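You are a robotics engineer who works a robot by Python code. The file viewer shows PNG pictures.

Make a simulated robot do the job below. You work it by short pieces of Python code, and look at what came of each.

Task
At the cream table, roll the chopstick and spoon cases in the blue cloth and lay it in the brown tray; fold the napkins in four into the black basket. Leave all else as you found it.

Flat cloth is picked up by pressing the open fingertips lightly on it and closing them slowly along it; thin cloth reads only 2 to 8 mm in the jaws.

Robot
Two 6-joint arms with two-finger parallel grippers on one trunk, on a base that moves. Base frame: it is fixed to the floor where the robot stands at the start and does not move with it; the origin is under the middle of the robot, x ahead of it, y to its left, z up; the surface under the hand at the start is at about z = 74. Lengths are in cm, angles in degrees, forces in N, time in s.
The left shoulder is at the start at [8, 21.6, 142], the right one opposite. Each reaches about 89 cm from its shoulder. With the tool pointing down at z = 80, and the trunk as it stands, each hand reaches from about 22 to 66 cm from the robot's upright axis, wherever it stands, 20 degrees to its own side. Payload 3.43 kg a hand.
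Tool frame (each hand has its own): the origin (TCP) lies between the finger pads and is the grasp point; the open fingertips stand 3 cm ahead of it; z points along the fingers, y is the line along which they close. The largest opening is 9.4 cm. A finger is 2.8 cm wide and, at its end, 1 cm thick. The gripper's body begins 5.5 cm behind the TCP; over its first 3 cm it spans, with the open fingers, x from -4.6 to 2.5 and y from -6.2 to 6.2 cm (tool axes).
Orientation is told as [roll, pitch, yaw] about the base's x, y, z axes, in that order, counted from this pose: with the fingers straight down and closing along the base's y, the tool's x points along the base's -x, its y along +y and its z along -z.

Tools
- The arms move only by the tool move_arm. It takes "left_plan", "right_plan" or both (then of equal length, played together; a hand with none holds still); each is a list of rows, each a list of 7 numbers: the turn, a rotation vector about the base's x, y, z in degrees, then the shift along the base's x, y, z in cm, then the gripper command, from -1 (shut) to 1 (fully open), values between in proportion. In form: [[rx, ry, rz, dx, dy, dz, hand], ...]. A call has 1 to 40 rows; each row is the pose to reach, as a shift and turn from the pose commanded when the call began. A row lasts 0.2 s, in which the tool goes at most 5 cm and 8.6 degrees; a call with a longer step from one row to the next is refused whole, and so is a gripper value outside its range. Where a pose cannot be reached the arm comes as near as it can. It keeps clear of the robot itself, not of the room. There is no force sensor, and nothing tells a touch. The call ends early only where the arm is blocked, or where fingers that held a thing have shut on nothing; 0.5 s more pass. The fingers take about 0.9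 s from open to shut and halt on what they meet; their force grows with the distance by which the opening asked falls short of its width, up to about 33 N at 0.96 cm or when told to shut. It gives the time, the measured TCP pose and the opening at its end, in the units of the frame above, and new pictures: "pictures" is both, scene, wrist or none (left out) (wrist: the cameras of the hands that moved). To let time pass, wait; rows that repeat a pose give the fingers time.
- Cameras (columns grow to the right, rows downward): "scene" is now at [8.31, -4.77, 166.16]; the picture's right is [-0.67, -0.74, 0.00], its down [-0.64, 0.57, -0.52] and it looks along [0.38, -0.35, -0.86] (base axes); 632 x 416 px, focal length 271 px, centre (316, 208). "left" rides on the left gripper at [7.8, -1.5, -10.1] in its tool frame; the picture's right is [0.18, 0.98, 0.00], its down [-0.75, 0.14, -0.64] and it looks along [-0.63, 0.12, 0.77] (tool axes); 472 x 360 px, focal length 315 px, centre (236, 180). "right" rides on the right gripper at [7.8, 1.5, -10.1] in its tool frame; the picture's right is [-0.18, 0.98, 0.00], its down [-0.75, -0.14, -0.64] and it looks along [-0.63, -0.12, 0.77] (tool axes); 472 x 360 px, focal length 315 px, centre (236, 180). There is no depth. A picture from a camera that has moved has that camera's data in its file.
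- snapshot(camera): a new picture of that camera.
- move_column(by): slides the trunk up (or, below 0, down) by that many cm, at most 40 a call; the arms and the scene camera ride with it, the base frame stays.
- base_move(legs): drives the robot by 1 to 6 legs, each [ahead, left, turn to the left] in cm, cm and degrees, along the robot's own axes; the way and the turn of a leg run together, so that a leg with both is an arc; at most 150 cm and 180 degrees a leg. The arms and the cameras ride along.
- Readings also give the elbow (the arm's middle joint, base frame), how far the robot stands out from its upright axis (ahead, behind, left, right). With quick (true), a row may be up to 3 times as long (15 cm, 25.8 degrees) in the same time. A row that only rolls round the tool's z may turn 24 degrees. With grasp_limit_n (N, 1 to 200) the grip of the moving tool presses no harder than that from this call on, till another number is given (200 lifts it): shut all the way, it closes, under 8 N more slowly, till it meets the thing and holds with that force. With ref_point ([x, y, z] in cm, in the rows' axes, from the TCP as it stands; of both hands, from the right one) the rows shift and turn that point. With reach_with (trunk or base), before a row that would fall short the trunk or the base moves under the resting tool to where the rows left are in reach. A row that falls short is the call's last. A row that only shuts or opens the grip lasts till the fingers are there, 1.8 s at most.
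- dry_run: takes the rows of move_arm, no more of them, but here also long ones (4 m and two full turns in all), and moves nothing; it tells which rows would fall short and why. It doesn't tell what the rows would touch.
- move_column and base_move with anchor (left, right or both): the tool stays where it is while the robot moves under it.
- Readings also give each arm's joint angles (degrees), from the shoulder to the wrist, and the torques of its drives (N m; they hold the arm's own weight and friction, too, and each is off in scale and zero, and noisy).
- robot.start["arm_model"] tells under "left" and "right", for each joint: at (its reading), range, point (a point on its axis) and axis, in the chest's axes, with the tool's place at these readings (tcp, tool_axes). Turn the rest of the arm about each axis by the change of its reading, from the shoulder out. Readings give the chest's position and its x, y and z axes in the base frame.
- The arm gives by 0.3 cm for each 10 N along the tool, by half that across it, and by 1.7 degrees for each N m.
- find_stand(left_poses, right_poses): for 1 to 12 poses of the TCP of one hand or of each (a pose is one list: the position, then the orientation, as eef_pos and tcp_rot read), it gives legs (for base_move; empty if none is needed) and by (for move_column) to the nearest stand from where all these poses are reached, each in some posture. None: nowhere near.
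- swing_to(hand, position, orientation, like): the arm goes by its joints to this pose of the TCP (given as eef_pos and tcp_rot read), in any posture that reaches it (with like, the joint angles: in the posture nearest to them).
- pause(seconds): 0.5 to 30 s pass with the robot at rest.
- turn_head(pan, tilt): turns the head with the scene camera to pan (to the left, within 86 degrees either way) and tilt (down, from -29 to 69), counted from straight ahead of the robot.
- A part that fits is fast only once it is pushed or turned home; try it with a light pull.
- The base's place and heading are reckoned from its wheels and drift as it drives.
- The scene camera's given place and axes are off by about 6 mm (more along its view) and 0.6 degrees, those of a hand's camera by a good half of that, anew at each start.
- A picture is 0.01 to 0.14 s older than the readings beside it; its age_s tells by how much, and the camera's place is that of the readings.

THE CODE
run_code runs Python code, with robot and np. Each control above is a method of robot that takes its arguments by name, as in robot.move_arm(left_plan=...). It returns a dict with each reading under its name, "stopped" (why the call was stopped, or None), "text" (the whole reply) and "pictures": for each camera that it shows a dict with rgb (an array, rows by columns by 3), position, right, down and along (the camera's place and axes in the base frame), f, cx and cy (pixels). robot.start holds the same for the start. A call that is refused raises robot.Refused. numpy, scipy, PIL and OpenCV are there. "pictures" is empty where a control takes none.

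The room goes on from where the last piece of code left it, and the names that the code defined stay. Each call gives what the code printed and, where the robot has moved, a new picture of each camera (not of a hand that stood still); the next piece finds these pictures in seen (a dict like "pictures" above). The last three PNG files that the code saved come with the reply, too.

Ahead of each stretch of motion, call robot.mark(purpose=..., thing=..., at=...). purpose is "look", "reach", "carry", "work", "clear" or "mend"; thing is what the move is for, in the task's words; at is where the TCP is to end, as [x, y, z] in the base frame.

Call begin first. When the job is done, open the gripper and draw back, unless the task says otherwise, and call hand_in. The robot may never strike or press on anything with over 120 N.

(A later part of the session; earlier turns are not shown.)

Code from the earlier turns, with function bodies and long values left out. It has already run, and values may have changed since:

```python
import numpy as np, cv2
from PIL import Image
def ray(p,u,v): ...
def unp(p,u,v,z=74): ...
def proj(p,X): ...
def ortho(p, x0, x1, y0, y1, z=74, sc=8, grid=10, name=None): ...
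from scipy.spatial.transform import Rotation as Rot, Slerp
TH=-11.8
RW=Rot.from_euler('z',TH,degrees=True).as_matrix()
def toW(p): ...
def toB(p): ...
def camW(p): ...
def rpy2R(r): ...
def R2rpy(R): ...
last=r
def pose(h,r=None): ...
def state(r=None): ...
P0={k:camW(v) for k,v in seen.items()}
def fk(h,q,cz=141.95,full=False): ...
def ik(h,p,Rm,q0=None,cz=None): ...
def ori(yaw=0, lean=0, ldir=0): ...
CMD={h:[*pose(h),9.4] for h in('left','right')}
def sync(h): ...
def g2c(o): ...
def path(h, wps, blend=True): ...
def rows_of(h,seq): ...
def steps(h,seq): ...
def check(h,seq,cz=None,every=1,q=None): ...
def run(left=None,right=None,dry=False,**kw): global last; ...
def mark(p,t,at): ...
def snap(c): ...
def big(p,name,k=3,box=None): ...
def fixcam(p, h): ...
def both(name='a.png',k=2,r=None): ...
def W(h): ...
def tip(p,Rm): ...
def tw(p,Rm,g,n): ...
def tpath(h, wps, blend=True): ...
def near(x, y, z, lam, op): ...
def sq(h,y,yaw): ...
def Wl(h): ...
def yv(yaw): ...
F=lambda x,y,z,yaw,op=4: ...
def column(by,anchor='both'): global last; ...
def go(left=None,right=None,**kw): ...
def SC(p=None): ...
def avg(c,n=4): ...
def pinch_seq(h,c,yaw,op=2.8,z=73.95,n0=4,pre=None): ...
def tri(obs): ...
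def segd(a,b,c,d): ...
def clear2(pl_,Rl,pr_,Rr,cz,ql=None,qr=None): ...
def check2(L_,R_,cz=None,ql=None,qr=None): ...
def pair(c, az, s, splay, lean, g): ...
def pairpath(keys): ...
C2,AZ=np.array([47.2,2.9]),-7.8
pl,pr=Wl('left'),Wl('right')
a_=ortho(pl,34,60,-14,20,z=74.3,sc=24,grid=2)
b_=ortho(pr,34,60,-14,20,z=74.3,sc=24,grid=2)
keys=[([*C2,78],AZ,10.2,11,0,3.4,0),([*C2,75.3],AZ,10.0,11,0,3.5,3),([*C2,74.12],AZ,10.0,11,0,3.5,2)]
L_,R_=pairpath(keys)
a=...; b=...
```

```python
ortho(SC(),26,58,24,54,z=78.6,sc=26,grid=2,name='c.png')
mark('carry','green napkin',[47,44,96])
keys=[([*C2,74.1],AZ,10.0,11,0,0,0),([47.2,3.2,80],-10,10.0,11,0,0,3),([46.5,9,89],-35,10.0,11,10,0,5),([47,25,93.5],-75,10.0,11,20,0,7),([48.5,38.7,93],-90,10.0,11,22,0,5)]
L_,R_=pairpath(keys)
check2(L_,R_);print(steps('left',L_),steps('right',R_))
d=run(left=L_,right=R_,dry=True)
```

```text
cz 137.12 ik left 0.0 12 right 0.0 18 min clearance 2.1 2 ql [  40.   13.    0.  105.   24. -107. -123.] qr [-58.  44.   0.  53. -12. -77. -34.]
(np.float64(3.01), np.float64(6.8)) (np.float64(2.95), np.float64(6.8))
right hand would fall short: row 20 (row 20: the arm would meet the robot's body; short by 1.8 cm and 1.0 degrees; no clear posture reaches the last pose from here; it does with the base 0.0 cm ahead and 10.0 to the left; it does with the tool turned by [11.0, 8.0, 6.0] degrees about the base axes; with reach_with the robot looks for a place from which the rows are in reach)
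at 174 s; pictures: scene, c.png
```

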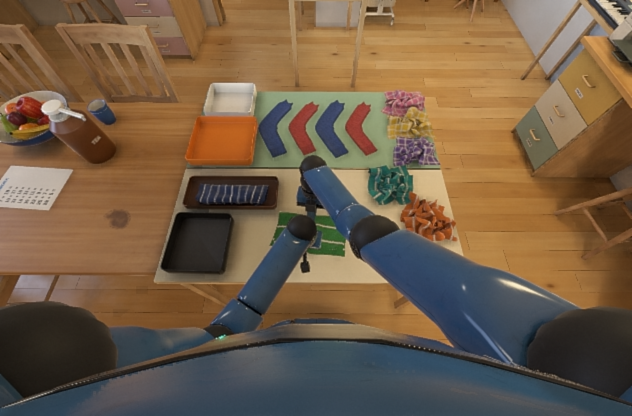

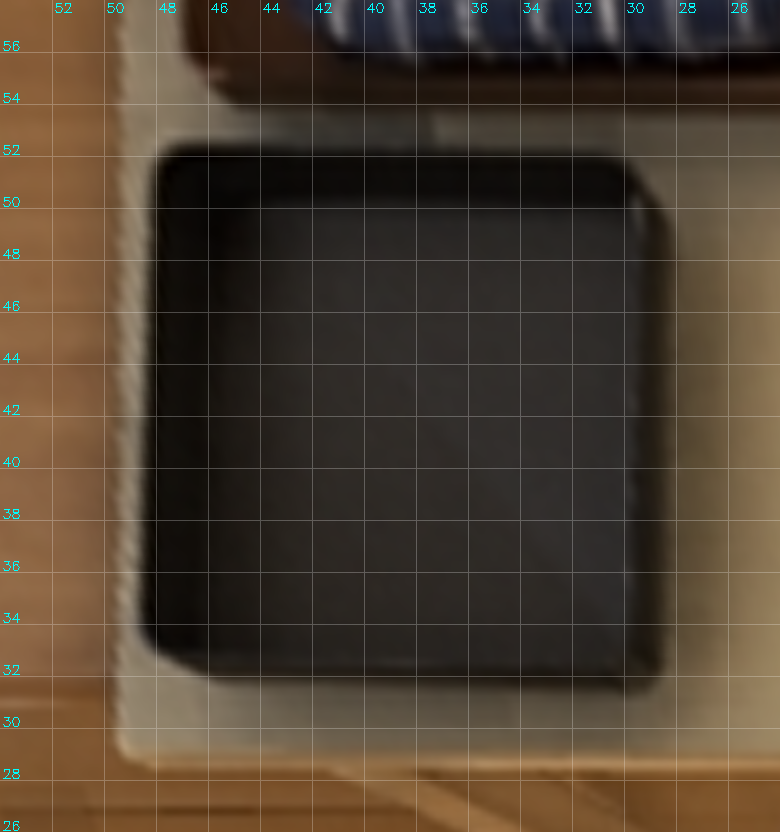

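```python
def chestW(r=None):
    r=r or last
    c=toW(r['chest position']); A=RW.T@np.array(r['chest axes']).T
    return c,np.degrees(np.arctan2(A[1,0],A[0,0]))
print(chestW(),last['chest axes'],last['robot x, y, heading'])
SHIFT=np.zeros(3)   # planned extra shift of the base, for what-if checks
_fk=fk
def fk(h,q,cz=141.95,full=False):
    c=toW(last['chest position']); hd=last['robot x, y, heading'][2]-TH-0.1
    Z=Rot.from_euler('z',hd,degrees=True).as_matrix(); o=np.array([c[0],c[1],0])+SHIFT
    r=_fk(h,q,cz,full)
    return (Z@r[0]+o,Z@r[1],[Z@p+o for p in r[2]]) if full else (Z@r[0]+o,Z@r[1])
def sweepkeys(x=43.1,az=-1,z=0):
    return [([x,45.6,93+z*0],az,10,11,18,0,0),([x,46.4,87.3+z],az,10,11,19,0,3),([x,40.3,81.2+z],az,10,11,22,0,4),([x,34.3,75.6+z],az,10,11,25,0,5)]
for s_ in (12,16,20):
  SHIFT[1]=s_
  for cz in (137.1,140):
    L_,R_=pairpath(sweepkeys())
    print(s_,end=' ');ql,qr=check2(L_[:1],R_[:1],cz);check2(L_,R_,cz,ql,qr)
SHIFT[1]=0
```

```text
(array([-9.05791542e-02,  4.23723592e-02,  1.37120000e+02]), np.float64(0.0057690918851265776)) [[0.9789, -0.2044, 0.0007], [0.2044, 0.9789, 0.0001], [-0.0007, 0.0001, 1.0]] [8.4, -32.11, -11.7]
12 cz 137.1 ik left 0.0 0 right 1.4 0 min clearance 3.9 0 ql [  12.  -11.    0.  130.  -15. -103.  -20.] qr [ -47.   64.    0.   12.   21.  -70. -139.]
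cz 137.1 ik left 0.0 0 right 2.66 3 min clearance 3.2 3 ql [-19. -13.   0. 102. -27. -86.  17.] qr [ -37.   48.    0.   12.   32.  -57. -161.]
12 cz 140 ik left 0.0 0 right 2.31 0 min clearance 3.4 0 ql [ 12. -13.   0. 126. -15. -97. -19.] qr [ -47.   61.    0.   12.   22.  -67. -140.]
cz 140 ik left 0.0 0 right 3.76 3 min clearance 2.7 3 ql [-19. -12.   0.  96. -27. -81.  19.] qr [ -38.   46.    0.   12.   32.  -54. -162.]
16 cz 137.1 ik left 0.0 0 right 0.0 0 min clearance 4.6 0 ql [   3.  -12.    0.  131.  -18. -105.  -13.] qr [ -45.   54.    0.   33.   21.  -82. -138.]
cz 137.1 ik left 0.0 0 right 0.79 9 min clearance 4.6 3 ql [-27. -11.   0. 100. -27. -90.  24.] qr [ -34.   52.    0.    2.   34.  -55. -168.]
16 cz 140 ik left 0.0 0 right 0.04 0 min clearance 4.8 0 ql [   3.  -14.    0.  127.  -17. -100.  -11.] qr [ -45.   61.    0.   12.   22.  -69. -143.]
cz 140 ik left 0.0 4 right 1.56 3 min clearance 3.8 3 ql [-27. -10.   0.  94. -27. -85.  26.] qr [ -34.   45.    0.   12.   32.  -56. -165.]
20 cz 137.1 ik left 0.0 0 right 0.0 0 min clearance 3.8 0 ql [  -6.  -12.    0.  131.  -20. -108.   -5.] qr [ -42.   45.    0.   50.   21.  -90. -138.]
cz 137.1 ik left 0.0 0 right 0.0 8 min clearance 2.2 11 ql [-33.  -7.   0.  97. -27. -93.  30.] qr [ -30.   31.    0.   45.   28.  -75. -159.]
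20 cz 140 ik left 0.0 0 right 0.0 0 min clearance 3.9 0 ql [  -6.  -14.    0.  127.  -19. -102.   -3.] qr [ -42.   45.    0.   43.   21.  -85. -140.]
cz 140 ik left 0.0 0 right 0.0 11 min clearance 3.4 9 ql [-33.  -7.   0.  91. -27. -88.  32.] qr [ -30.   35.    0.   32.   30.  -67. -163.]
at 174 s; pictures: none, as the robot has not moved
```

```python
def base(ahead,left,turn=0):
    global last
    last=robot.base_move(legs=[[ahead,left,turn]])
    print('base',last['robot x, y, heading'],last['stopped'],np.round(chestW()[0],2),last['stands out'])
    for h in CMD: sync(h)
mark('carry','green napkin',[37,45,96])
keys=[([*C2,74.1],AZ,10.0,11,0,0,0),([47,3.3,80],AZ,10.0,11,1,0,3),([45,11,89.5],-4,10.0,11,12,0,5),([43.5,20,93],-1,10.0,11,18,0,4)]
L_,R_=pairpath(keys)
check2(L_,R_);print(steps('left',L_),steps('right',R_))
d=run(left=L_,right=R_,dry=True)
if 'every row' in d['text']:
    run(left=L_,right=R_,pictures='both')
    both()
    big(camW(last['pictures']['scene']),'b.png',6,(160,150,360,320))
```

```text
cz 137.12 ik left 0.21 10 right 0.0 0 min clearance 1.2 4 ql [ -18.   -8.    0.  131.  -23. -115.    4.] qr [ -37.   37.    0.   67.   21. -101. -139.]
(np.float64(2.62), np.float64(2.9)) (np.float64(2.73), np.float64(2.9))
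every row is in reach
t 177.3 {'left': ([37.87, 19.17, 95.74], 'err', [-0.04, -0.02, -0.06], 'open', 0.19), 'right': ([49.07, 18.93, 95.75], 'err', [0.01, -0.06, -0.05], 'open', 0.19)} cz 137.11
at 177 s; pictures: scene, right, left, a.png, b.png
```

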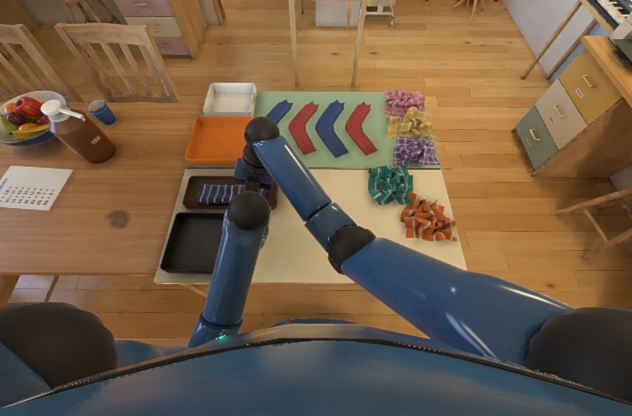

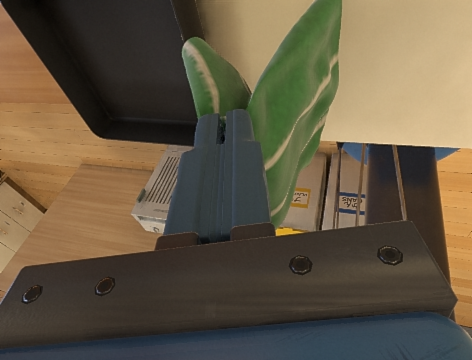

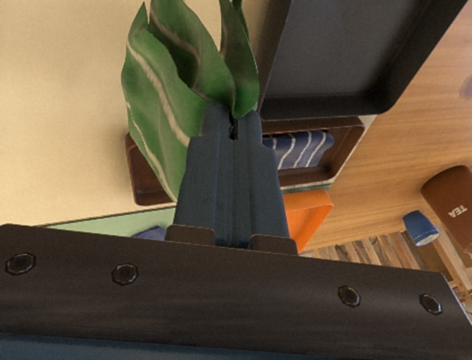

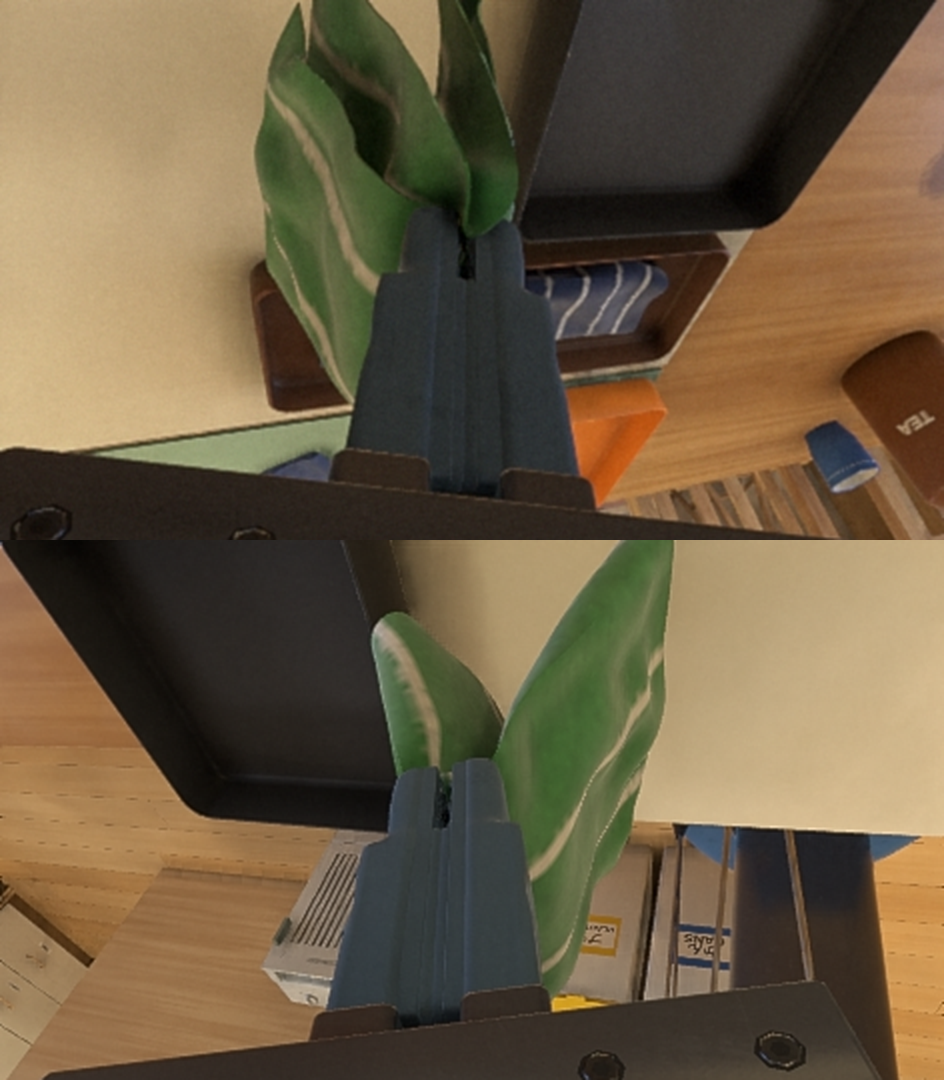

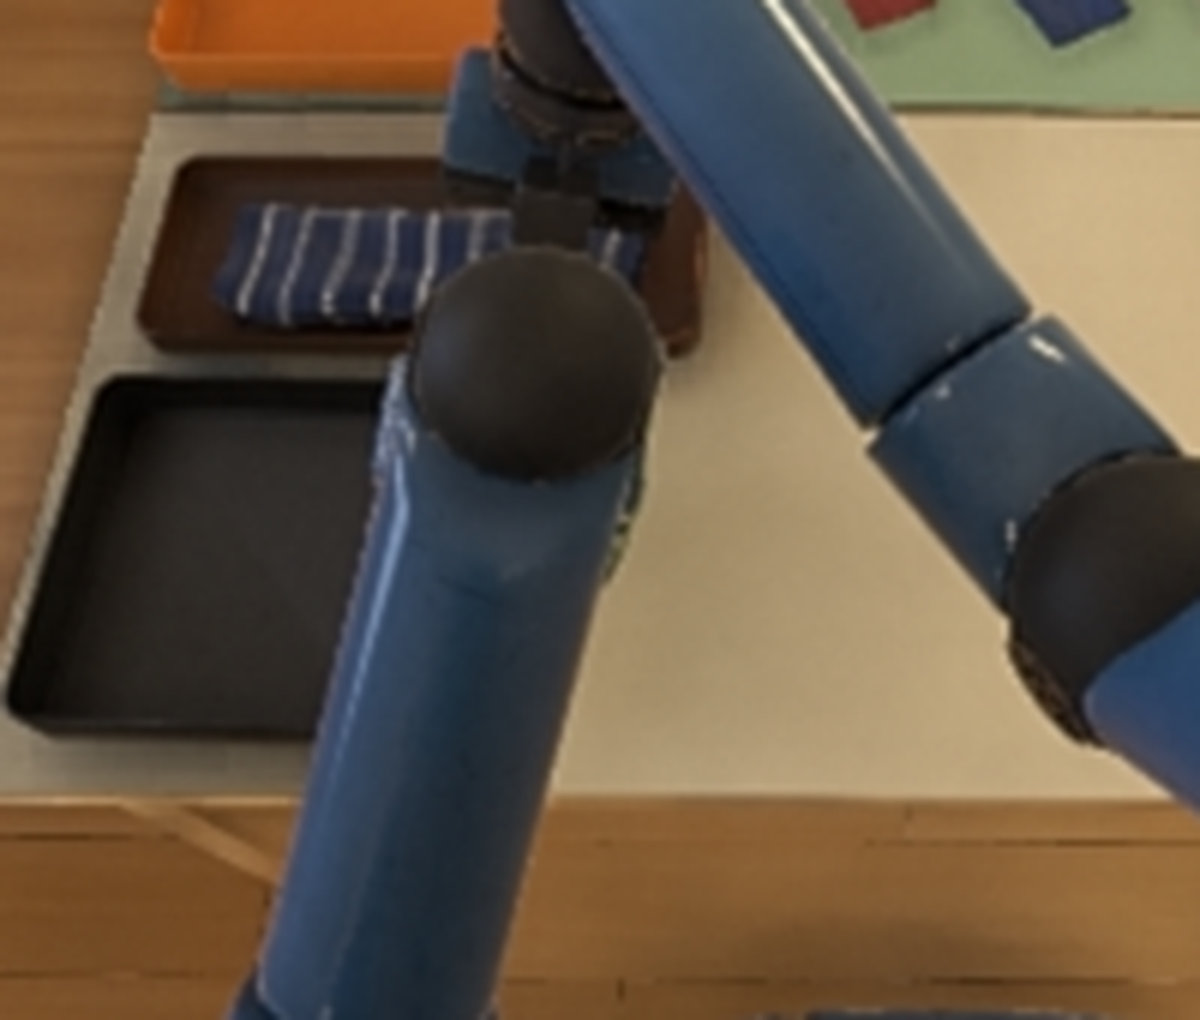

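```python
base(0,20)
pl,pr,ps=W('left'),W('right'),SC()
for z in (81,82,84):
    print(z,np.round(unp(pr,190,40,z),1),np.round(unp(pr,330,0,z),1),np.round(unp(pl,150,3,z),1),np.round(unp(pl,232,0,z),1))
state()
both(r={'pictures':{'left':pl,'right':pr}})
a_=ortho(ps,26,58,24,54,z=78.6,sc=22,grid=2);b_=ortho(pr,26,58,24,54,z=78.6,sc=22,grid=2);c_=ortho(pl,26,58,24,54,z=78.6,sc=22,grid=2)
Image.fromarray(np.hstack([a_,b_,c_])).save('b.png')
```

```text
base [12.32, -11.71, -12.1] None [2.0000e-02 2.0690e+01 1.3711e+02] [61.0, 41.0, 31.0, 33.0]
81 [47.  47.6 81. ] [49.2 36.7 81. ] [38.1 38.3 81. ] [37.7 44.  81. ]
82 [47.6 47.  82. ] [49.6 36.6 82. ] [37.7 38.3 82. ] [37.2 43.6 82. ]
84 [48.6 45.9 84. ] [50.5 36.5 84. ] [36.8 38.1 84. ] [36.4 42.9 84. ]
left [37.88 39.77 95.72] [ 18.  -10.7  -4.8] open 0.19 q [-18.2, -8.3, 0.0, 131.3, -22.2, -115.1, 4.2]
right [49.08 39.53 95.78] [ -18.4  -10.3 -177.5] open 0.19 q [-37.3, 36.9, 0.0, 68.1, 21.4, -101.6, -138.6]
chest [2.0000e-02 2.0690e+01 1.3711e+02] t 181.8 stopped None
at 182 s; pictures: scene, right, left, a.png, b.png
```

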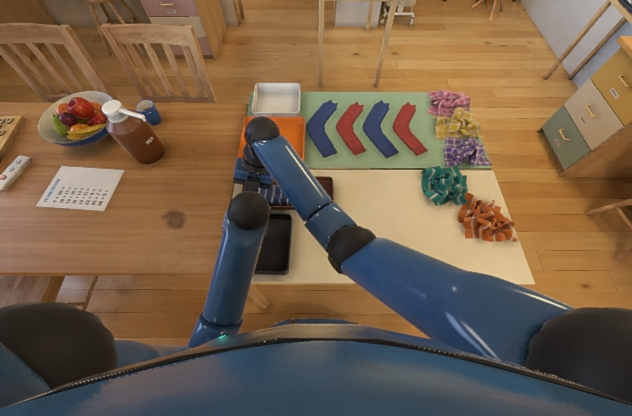

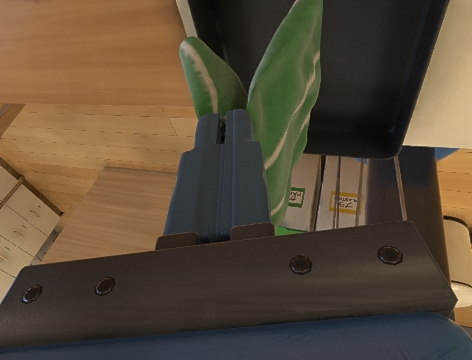

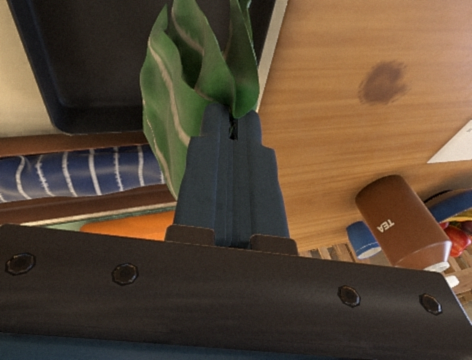

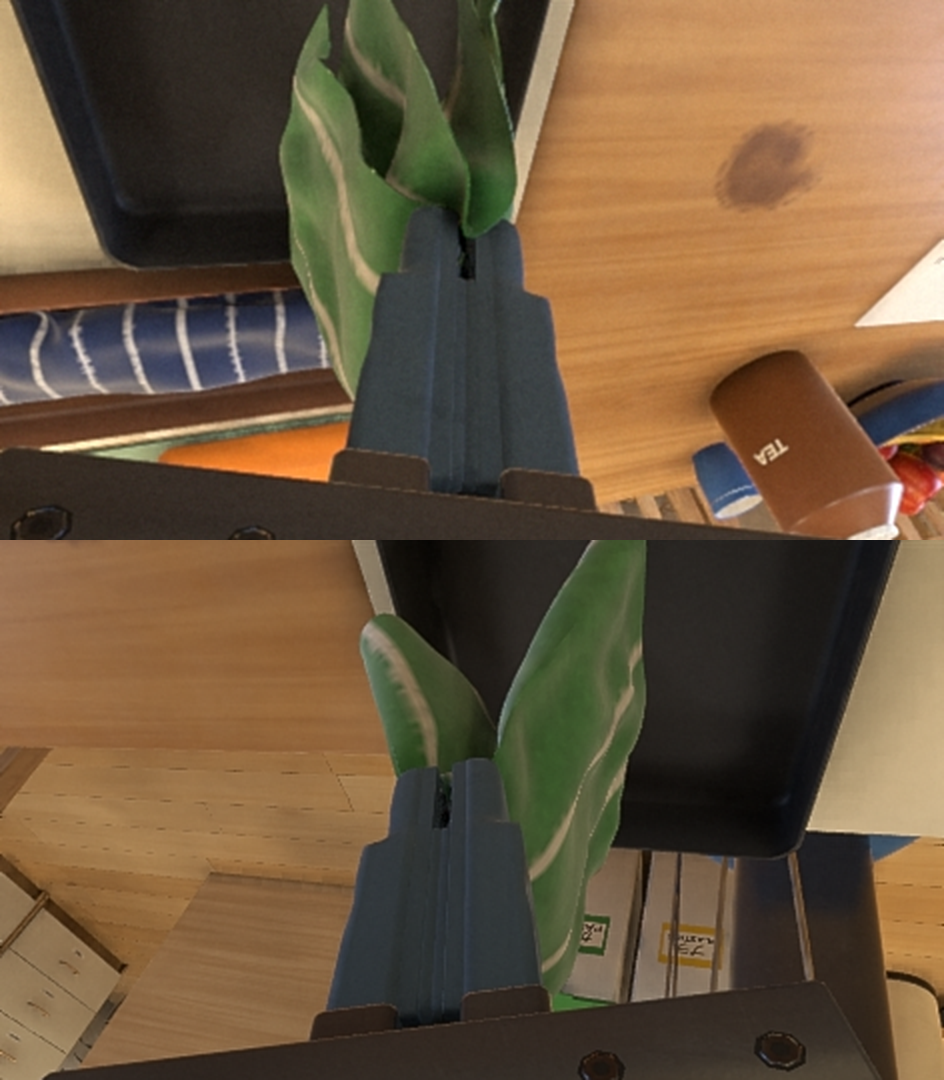

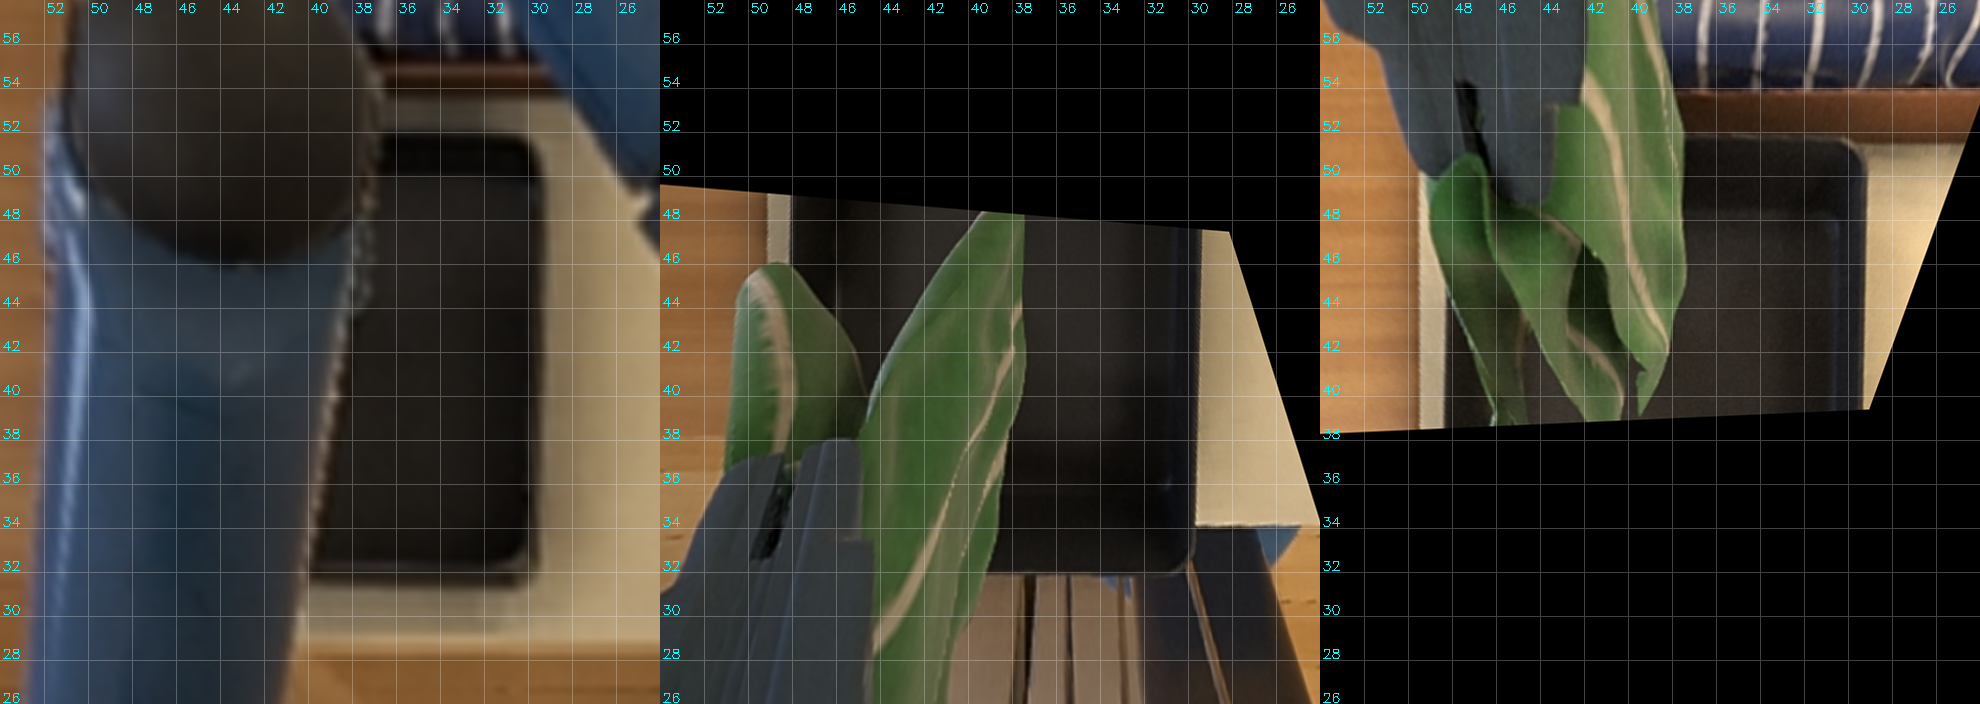

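```python
X=42.8
keys=[([43.5,40.6,93],-1.4,10,11,18,0,0),([X,47.5,92.3],-1,10,11,24,0,4),([X,49.8,88.5],-1,10,11,26,0,2),([X,49,86.0],-1,10,11,26,0,2),([X,45,86.0],-1,10,11,26,0,3),([X,41,83.6],-1,10,11,26,0,3),([X,37.2,79.8],-1,10,11,26,0,3),([X,34.3,76.0],-1,10,11,26,0,4)]
L_,R_=pairpath(keys)
check2(L_,R_);print(steps('left',L_),steps('right',R_))
d=run(left=L_,right=R_,dry=True)
if 'every row' in d['text']:
    mark('carry','green napkin',[37.2,33,78.7])
    run(left=L_,right=R_,pictures='both')
    both()
    big(camW(last['pictures']['scene']),'b.png',7,(190,170,340,300))
```

```text
cz 137.11 ik left 0.0 17 right 0.0 14 min clearance 1.6 18 ql [-35.  -7.   0.  97. -28. -95.  31.] qr [ -30.   28.    0.   49.   29.  -76. -159.]
(np.float64(2.34), np.float64(2.1)) (np.float64(2.34), np.float64(1.7))
every row is in reach
t 187.8 {'left': ([37.23, 33.01, 78.68], 'err', [0.02, -0.1, 0.03], 'open', 0.19), 'right': ([48.3, 32.83, 78.68], 'err', [-0.05, -0.08, 0.03], 'open', 0.19)} cz 137.12
at 188 s; pictures: scene, right, left, a.png, b.png
```

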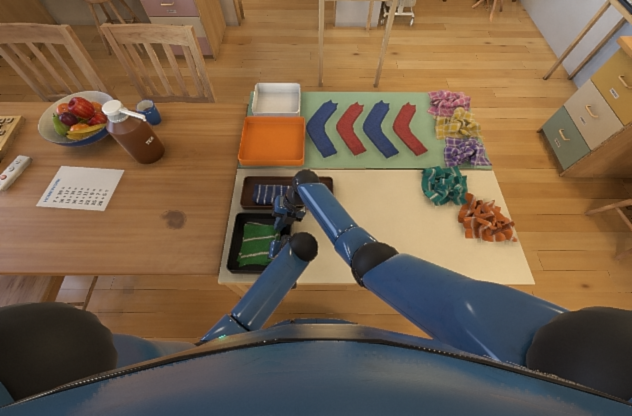

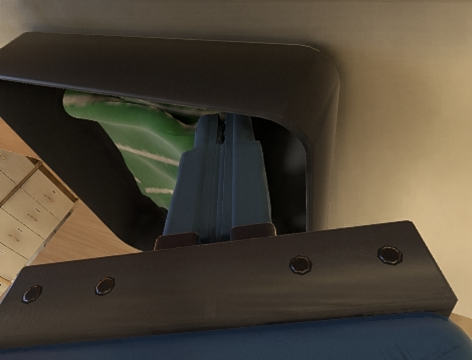

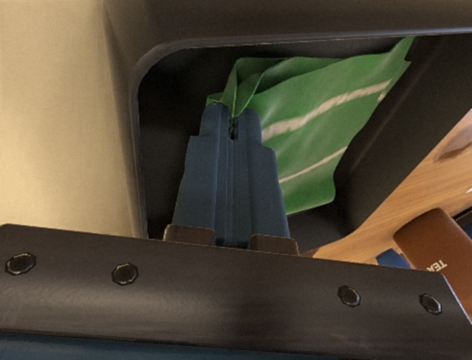

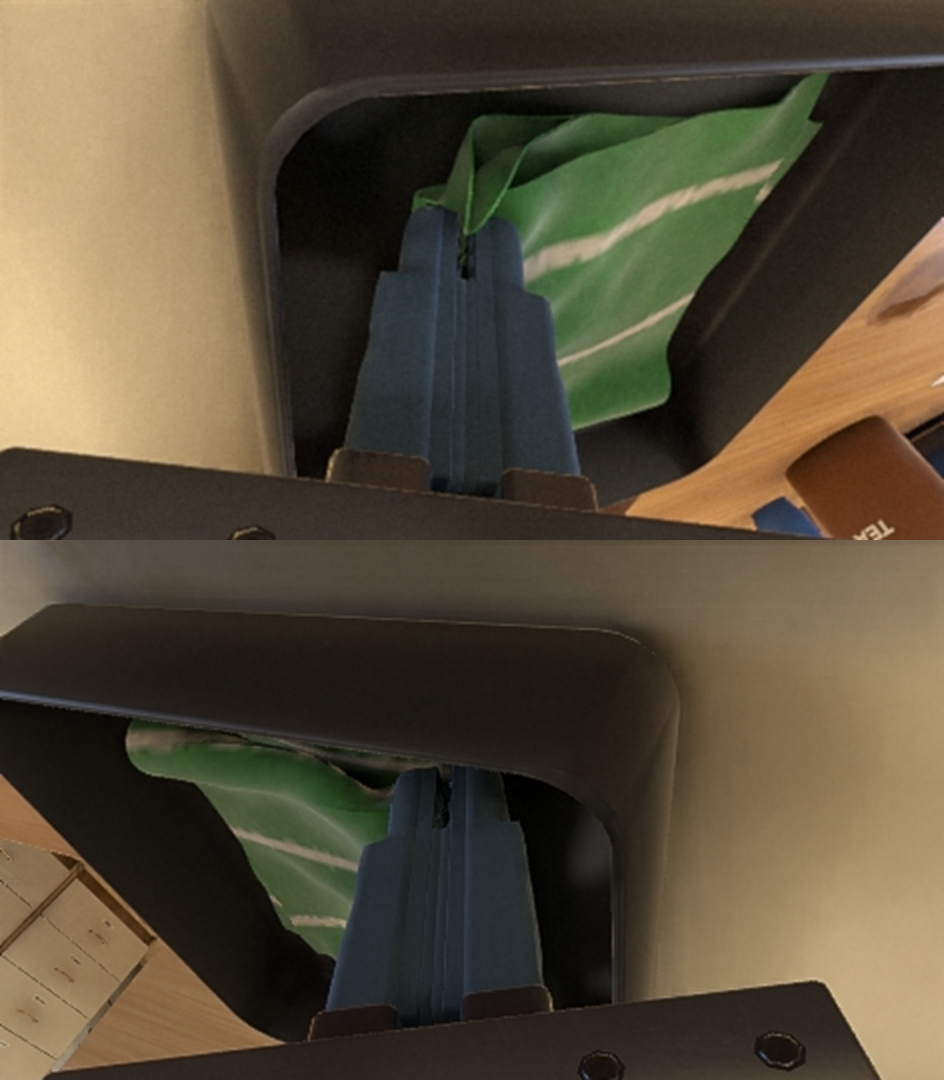

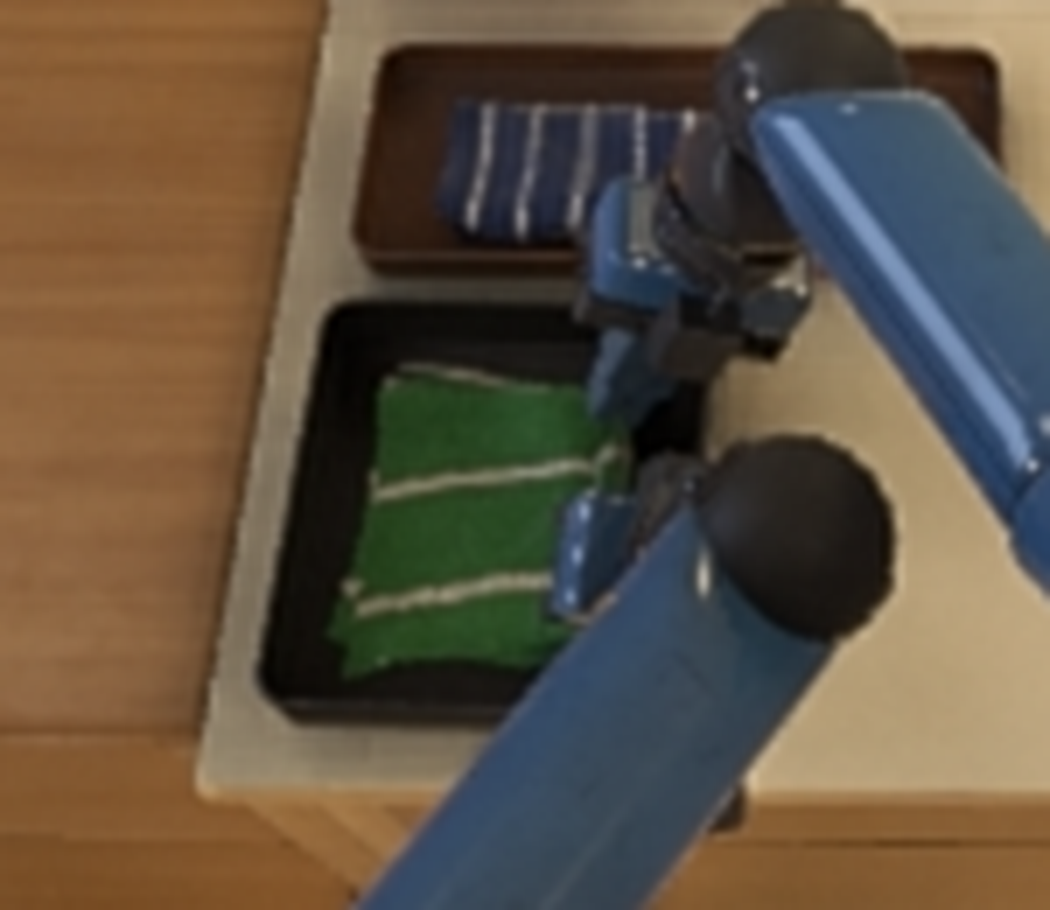

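```python
mark('clear','green napkin',[37,22,92])
keys=[([X,34.3,76.0],-1,10,11,26,0,0),([X,34.2,75.9],-1,10,11,27,1.3,3),([X,33.0,77.9],-1,10,11,28,1.4,3),([X,31.2,81.5],-1,10.6,11,24,2,2),([X+.5,27,88],-1,14,9,12,2.8,4)]
L_,R_=pairpath(keys)
check2(L_,R_)
run(left=L_,right=R_,pictures='both')
both()
ortho(avg('scene',3),28,56,24,54,z=75,sc=30,grid=2,name='b.png');
```

```text
cz 137.12 ik left 0.0 5 right 0.0 11 min clearance 0.1 7 ql [ -39.   -4.    0.  119.  -16. -114.   30.] qr [ -27.   27.    0.   77.   15. -106. -149.]
t 191.0 {'left': ([35.77, 26.45, 90.94], 'err', [-0.05, -0.06, 0.04], 'open', 2.81), 'right': ([50.69, 26.2, 90.94], 'err', [-0.06, -0.05, 0.04], 'open', 2.89)} cz 137.12
at 191 s; pictures: scene, right, left, a.png, b.png
```

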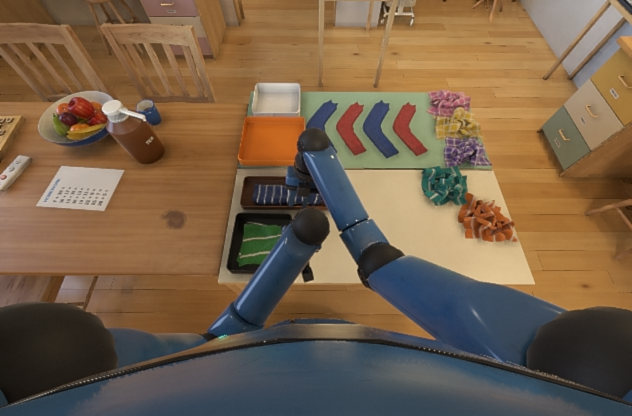

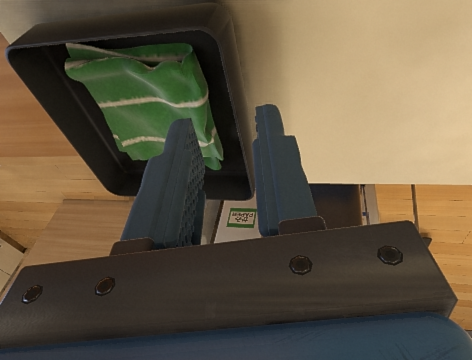

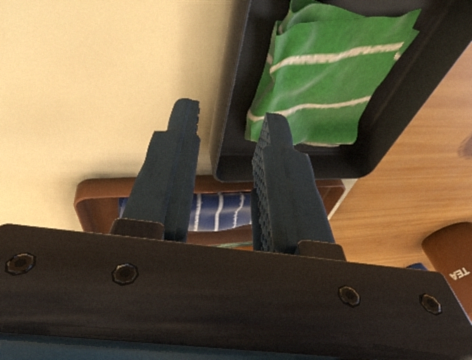

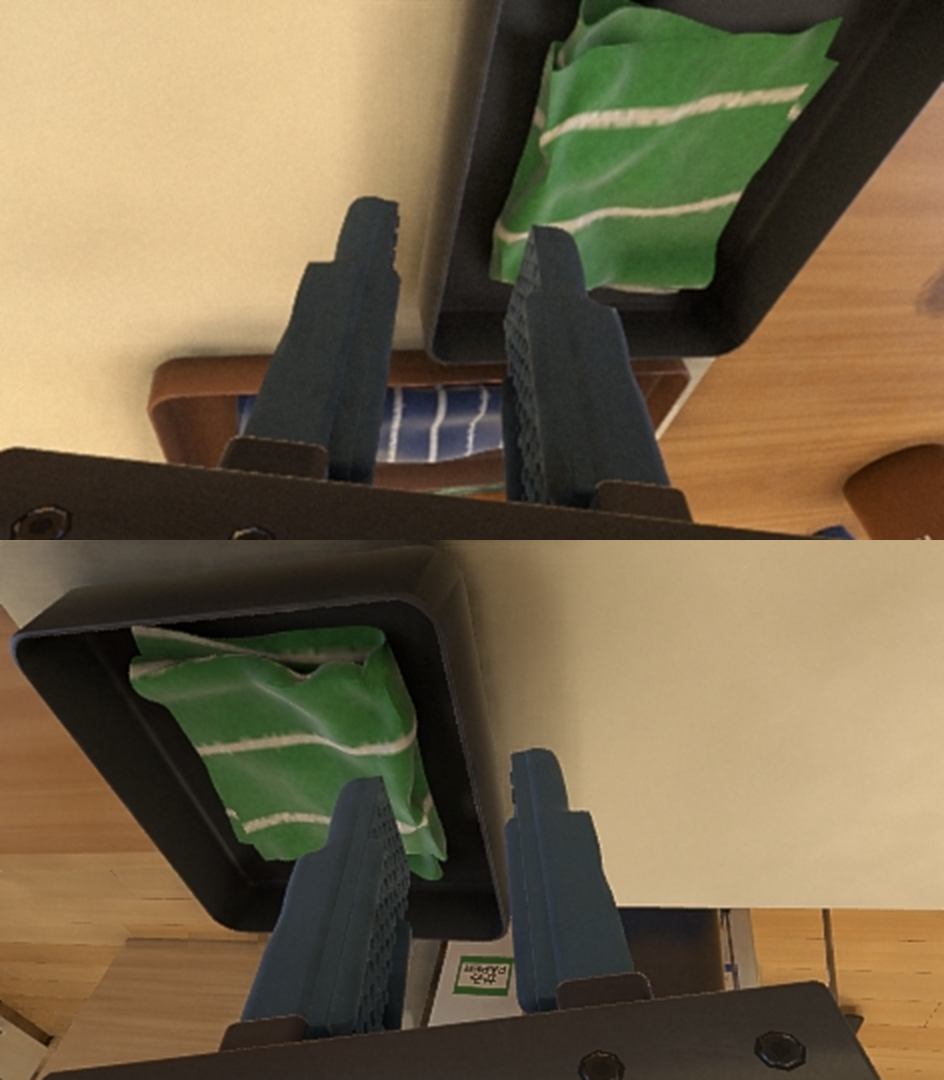

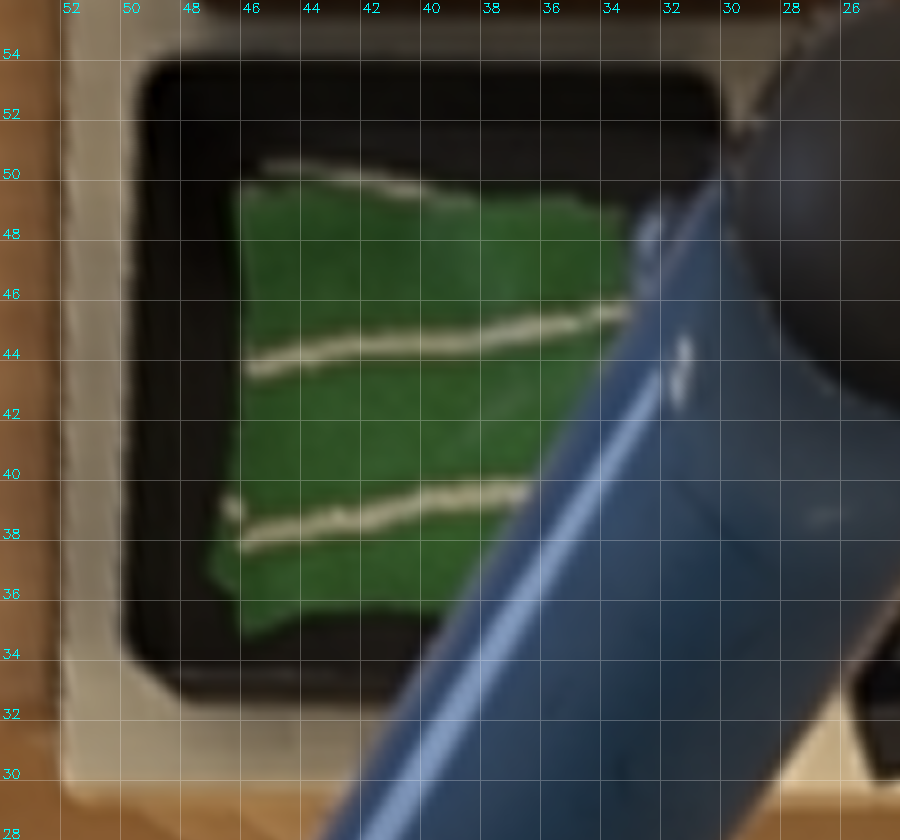

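```python
big(P0['right'],'a.png',7,(175,100,355,240))
ps=avg('scene',5)
big(ps,'b.png',12,(410,155,525,255))
ortho(ps,40,78,-52,-14,z=74.2,sc=28,grid=2,name='c.png');
```

```text
at 191 s; pictures: a.png, b.png, c.png
```

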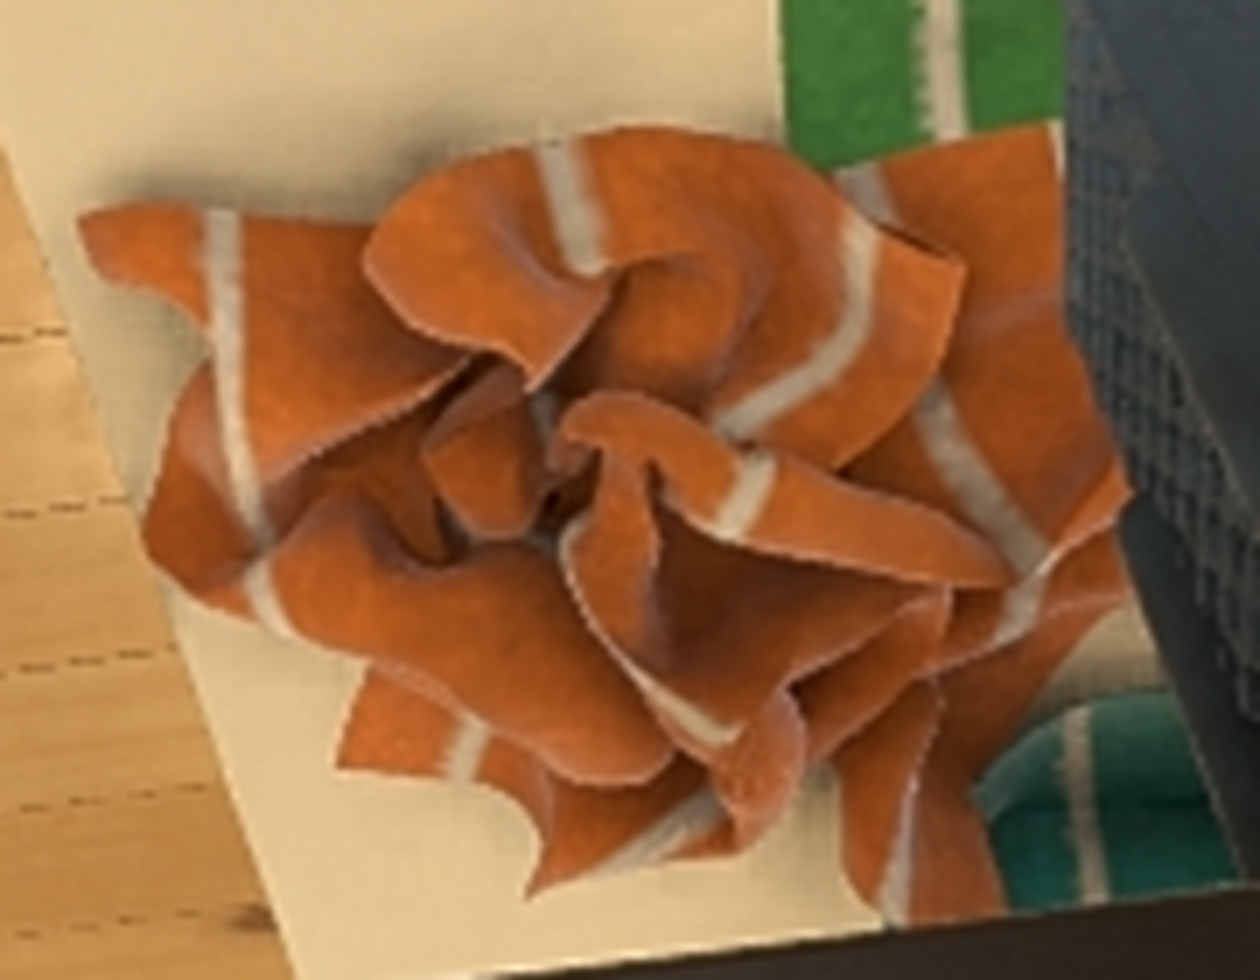

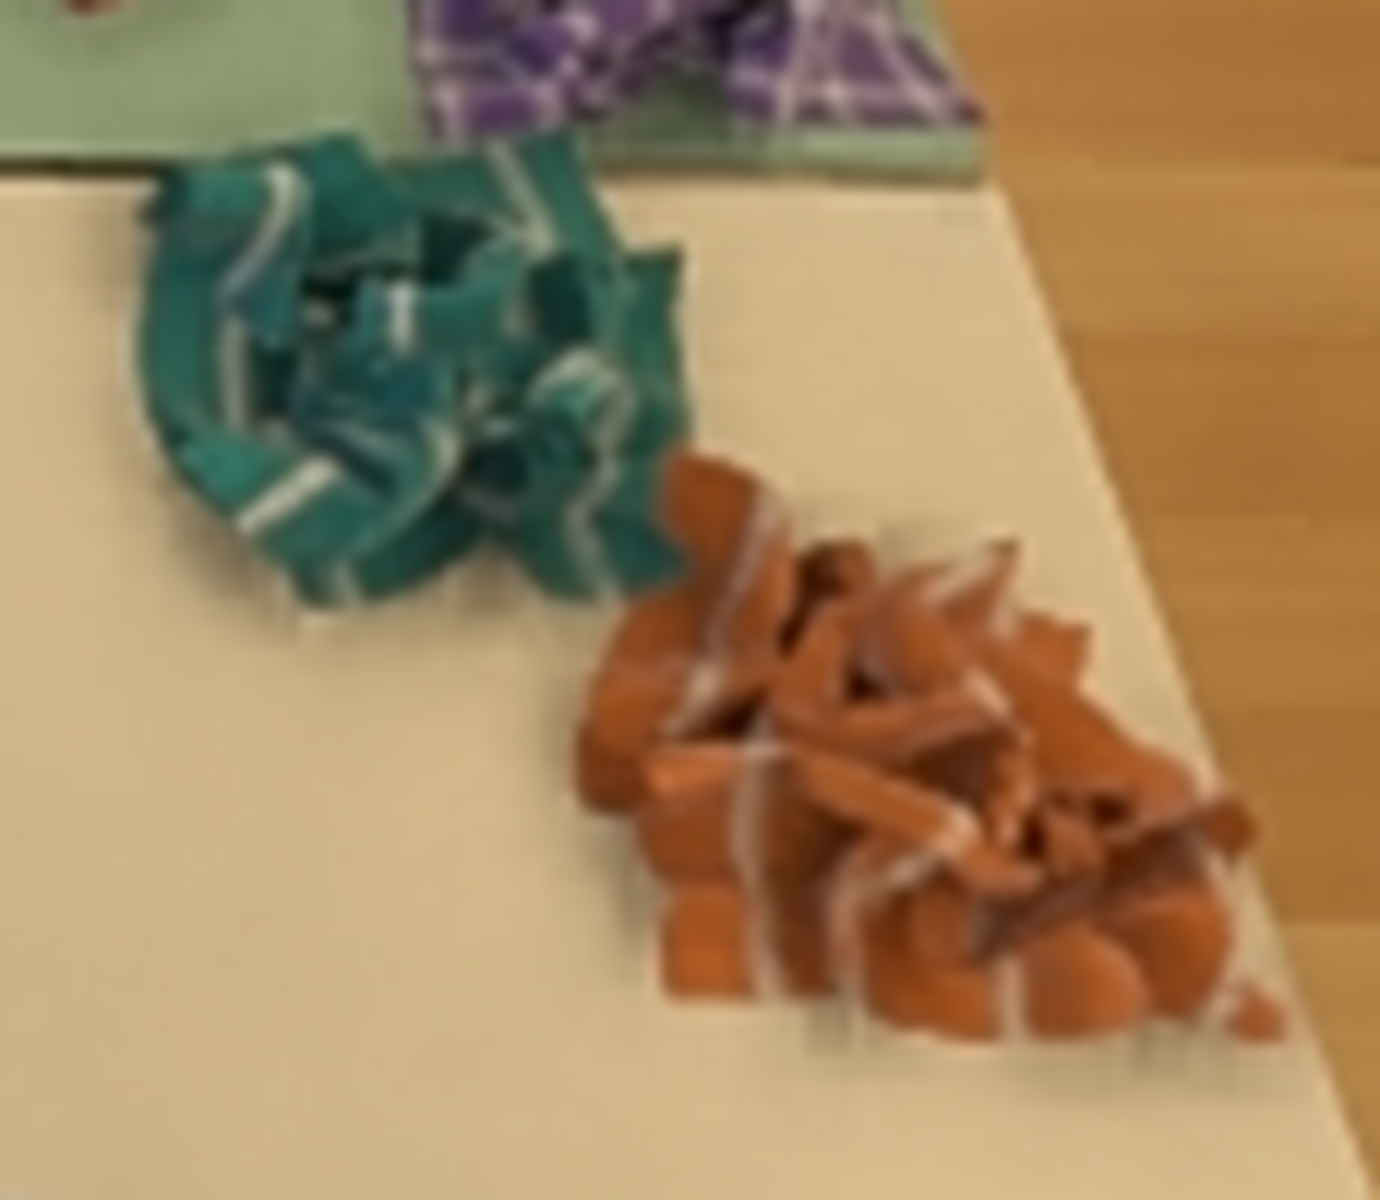

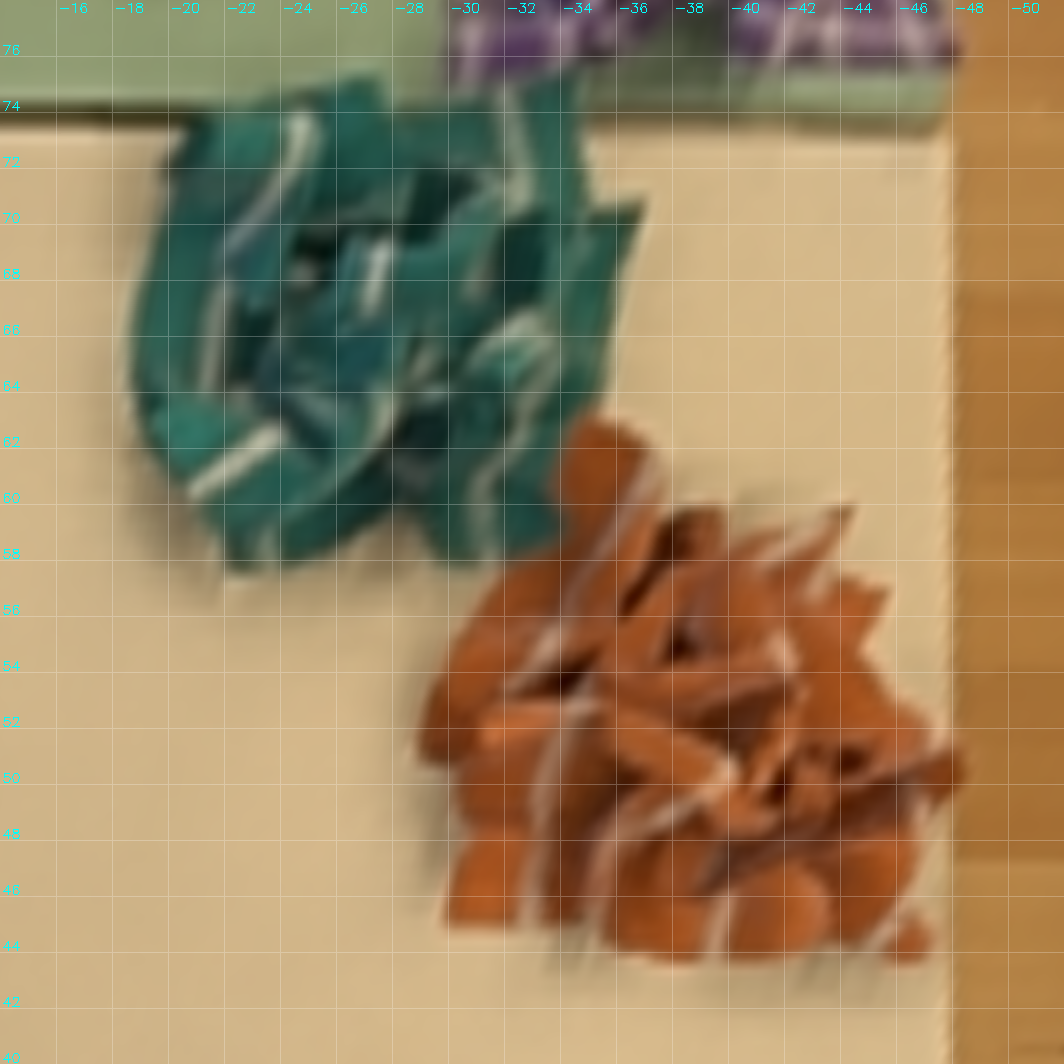

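```python
mark('reach','orange napkin corner',[45.5,-32.5,82])
base(0,-33.5)
L_=tpath('left',[([35,-9.5,87],ori(0,-8),2.8,7),([38,-19,85],ori(0,-5),2.8,7),([44.5,-30.5,81.5],ori(0),2.8,8)])
R_=tpath('right',[([49,-26,87],ori(125,2),2.8,7),([44,-43,86],ori(68,0),2.8,7),([42,-50,85],ori(10),2.8,8)])
check2(L_,R_);print(steps('left',L_),steps('right',R_))
d=run(left=L_,right=R_,dry=True)
if 'every row' in d['text']:
    run(left=L_,right=R_,pictures='both')
    pl,pr=avg('left',2),avg('right',2)
    both()
    a_=ortho(pl,38,58,-50,-26,z=74.2,sc=32,grid=1);b_=ortho(pr,38,58,-54,-30,z=74.2,sc=32,grid=1)
    Image.fromarray(np.hstack([a_,b_])).save('b.png')
```

```text
base [5.61, -44.79, -12.0] None [ 8.0000e-02 -1.3490e+01  1.3712e+02] [63.0, 41.0, 33.0, 34.0]
cz 137.12 ik left 0.0 14 right 0.0 6 min clearance 2.8 0 ql [-46.  30.   0.  63.   0. -92.  47.] qr [  23.    4.    0.  106.   -0. -110.  -34.]
(np.float64(1.87), np.float64(1.8)) (np.float64(2.93), np.float64(8.1))
every row is in reach
t 198.7 {'left': ([44.48, -30.5, 84.5], 'err', [-0.02, 0.0, 0.0], 'open', 2.81), 'right': ([42.05, -50.0, 87.99], 'err', [0.05, 0.0, -0.01], 'open', 2.89)} cz 137.11
at 199 s; pictures: scene, right, left, a.png, b.png
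```

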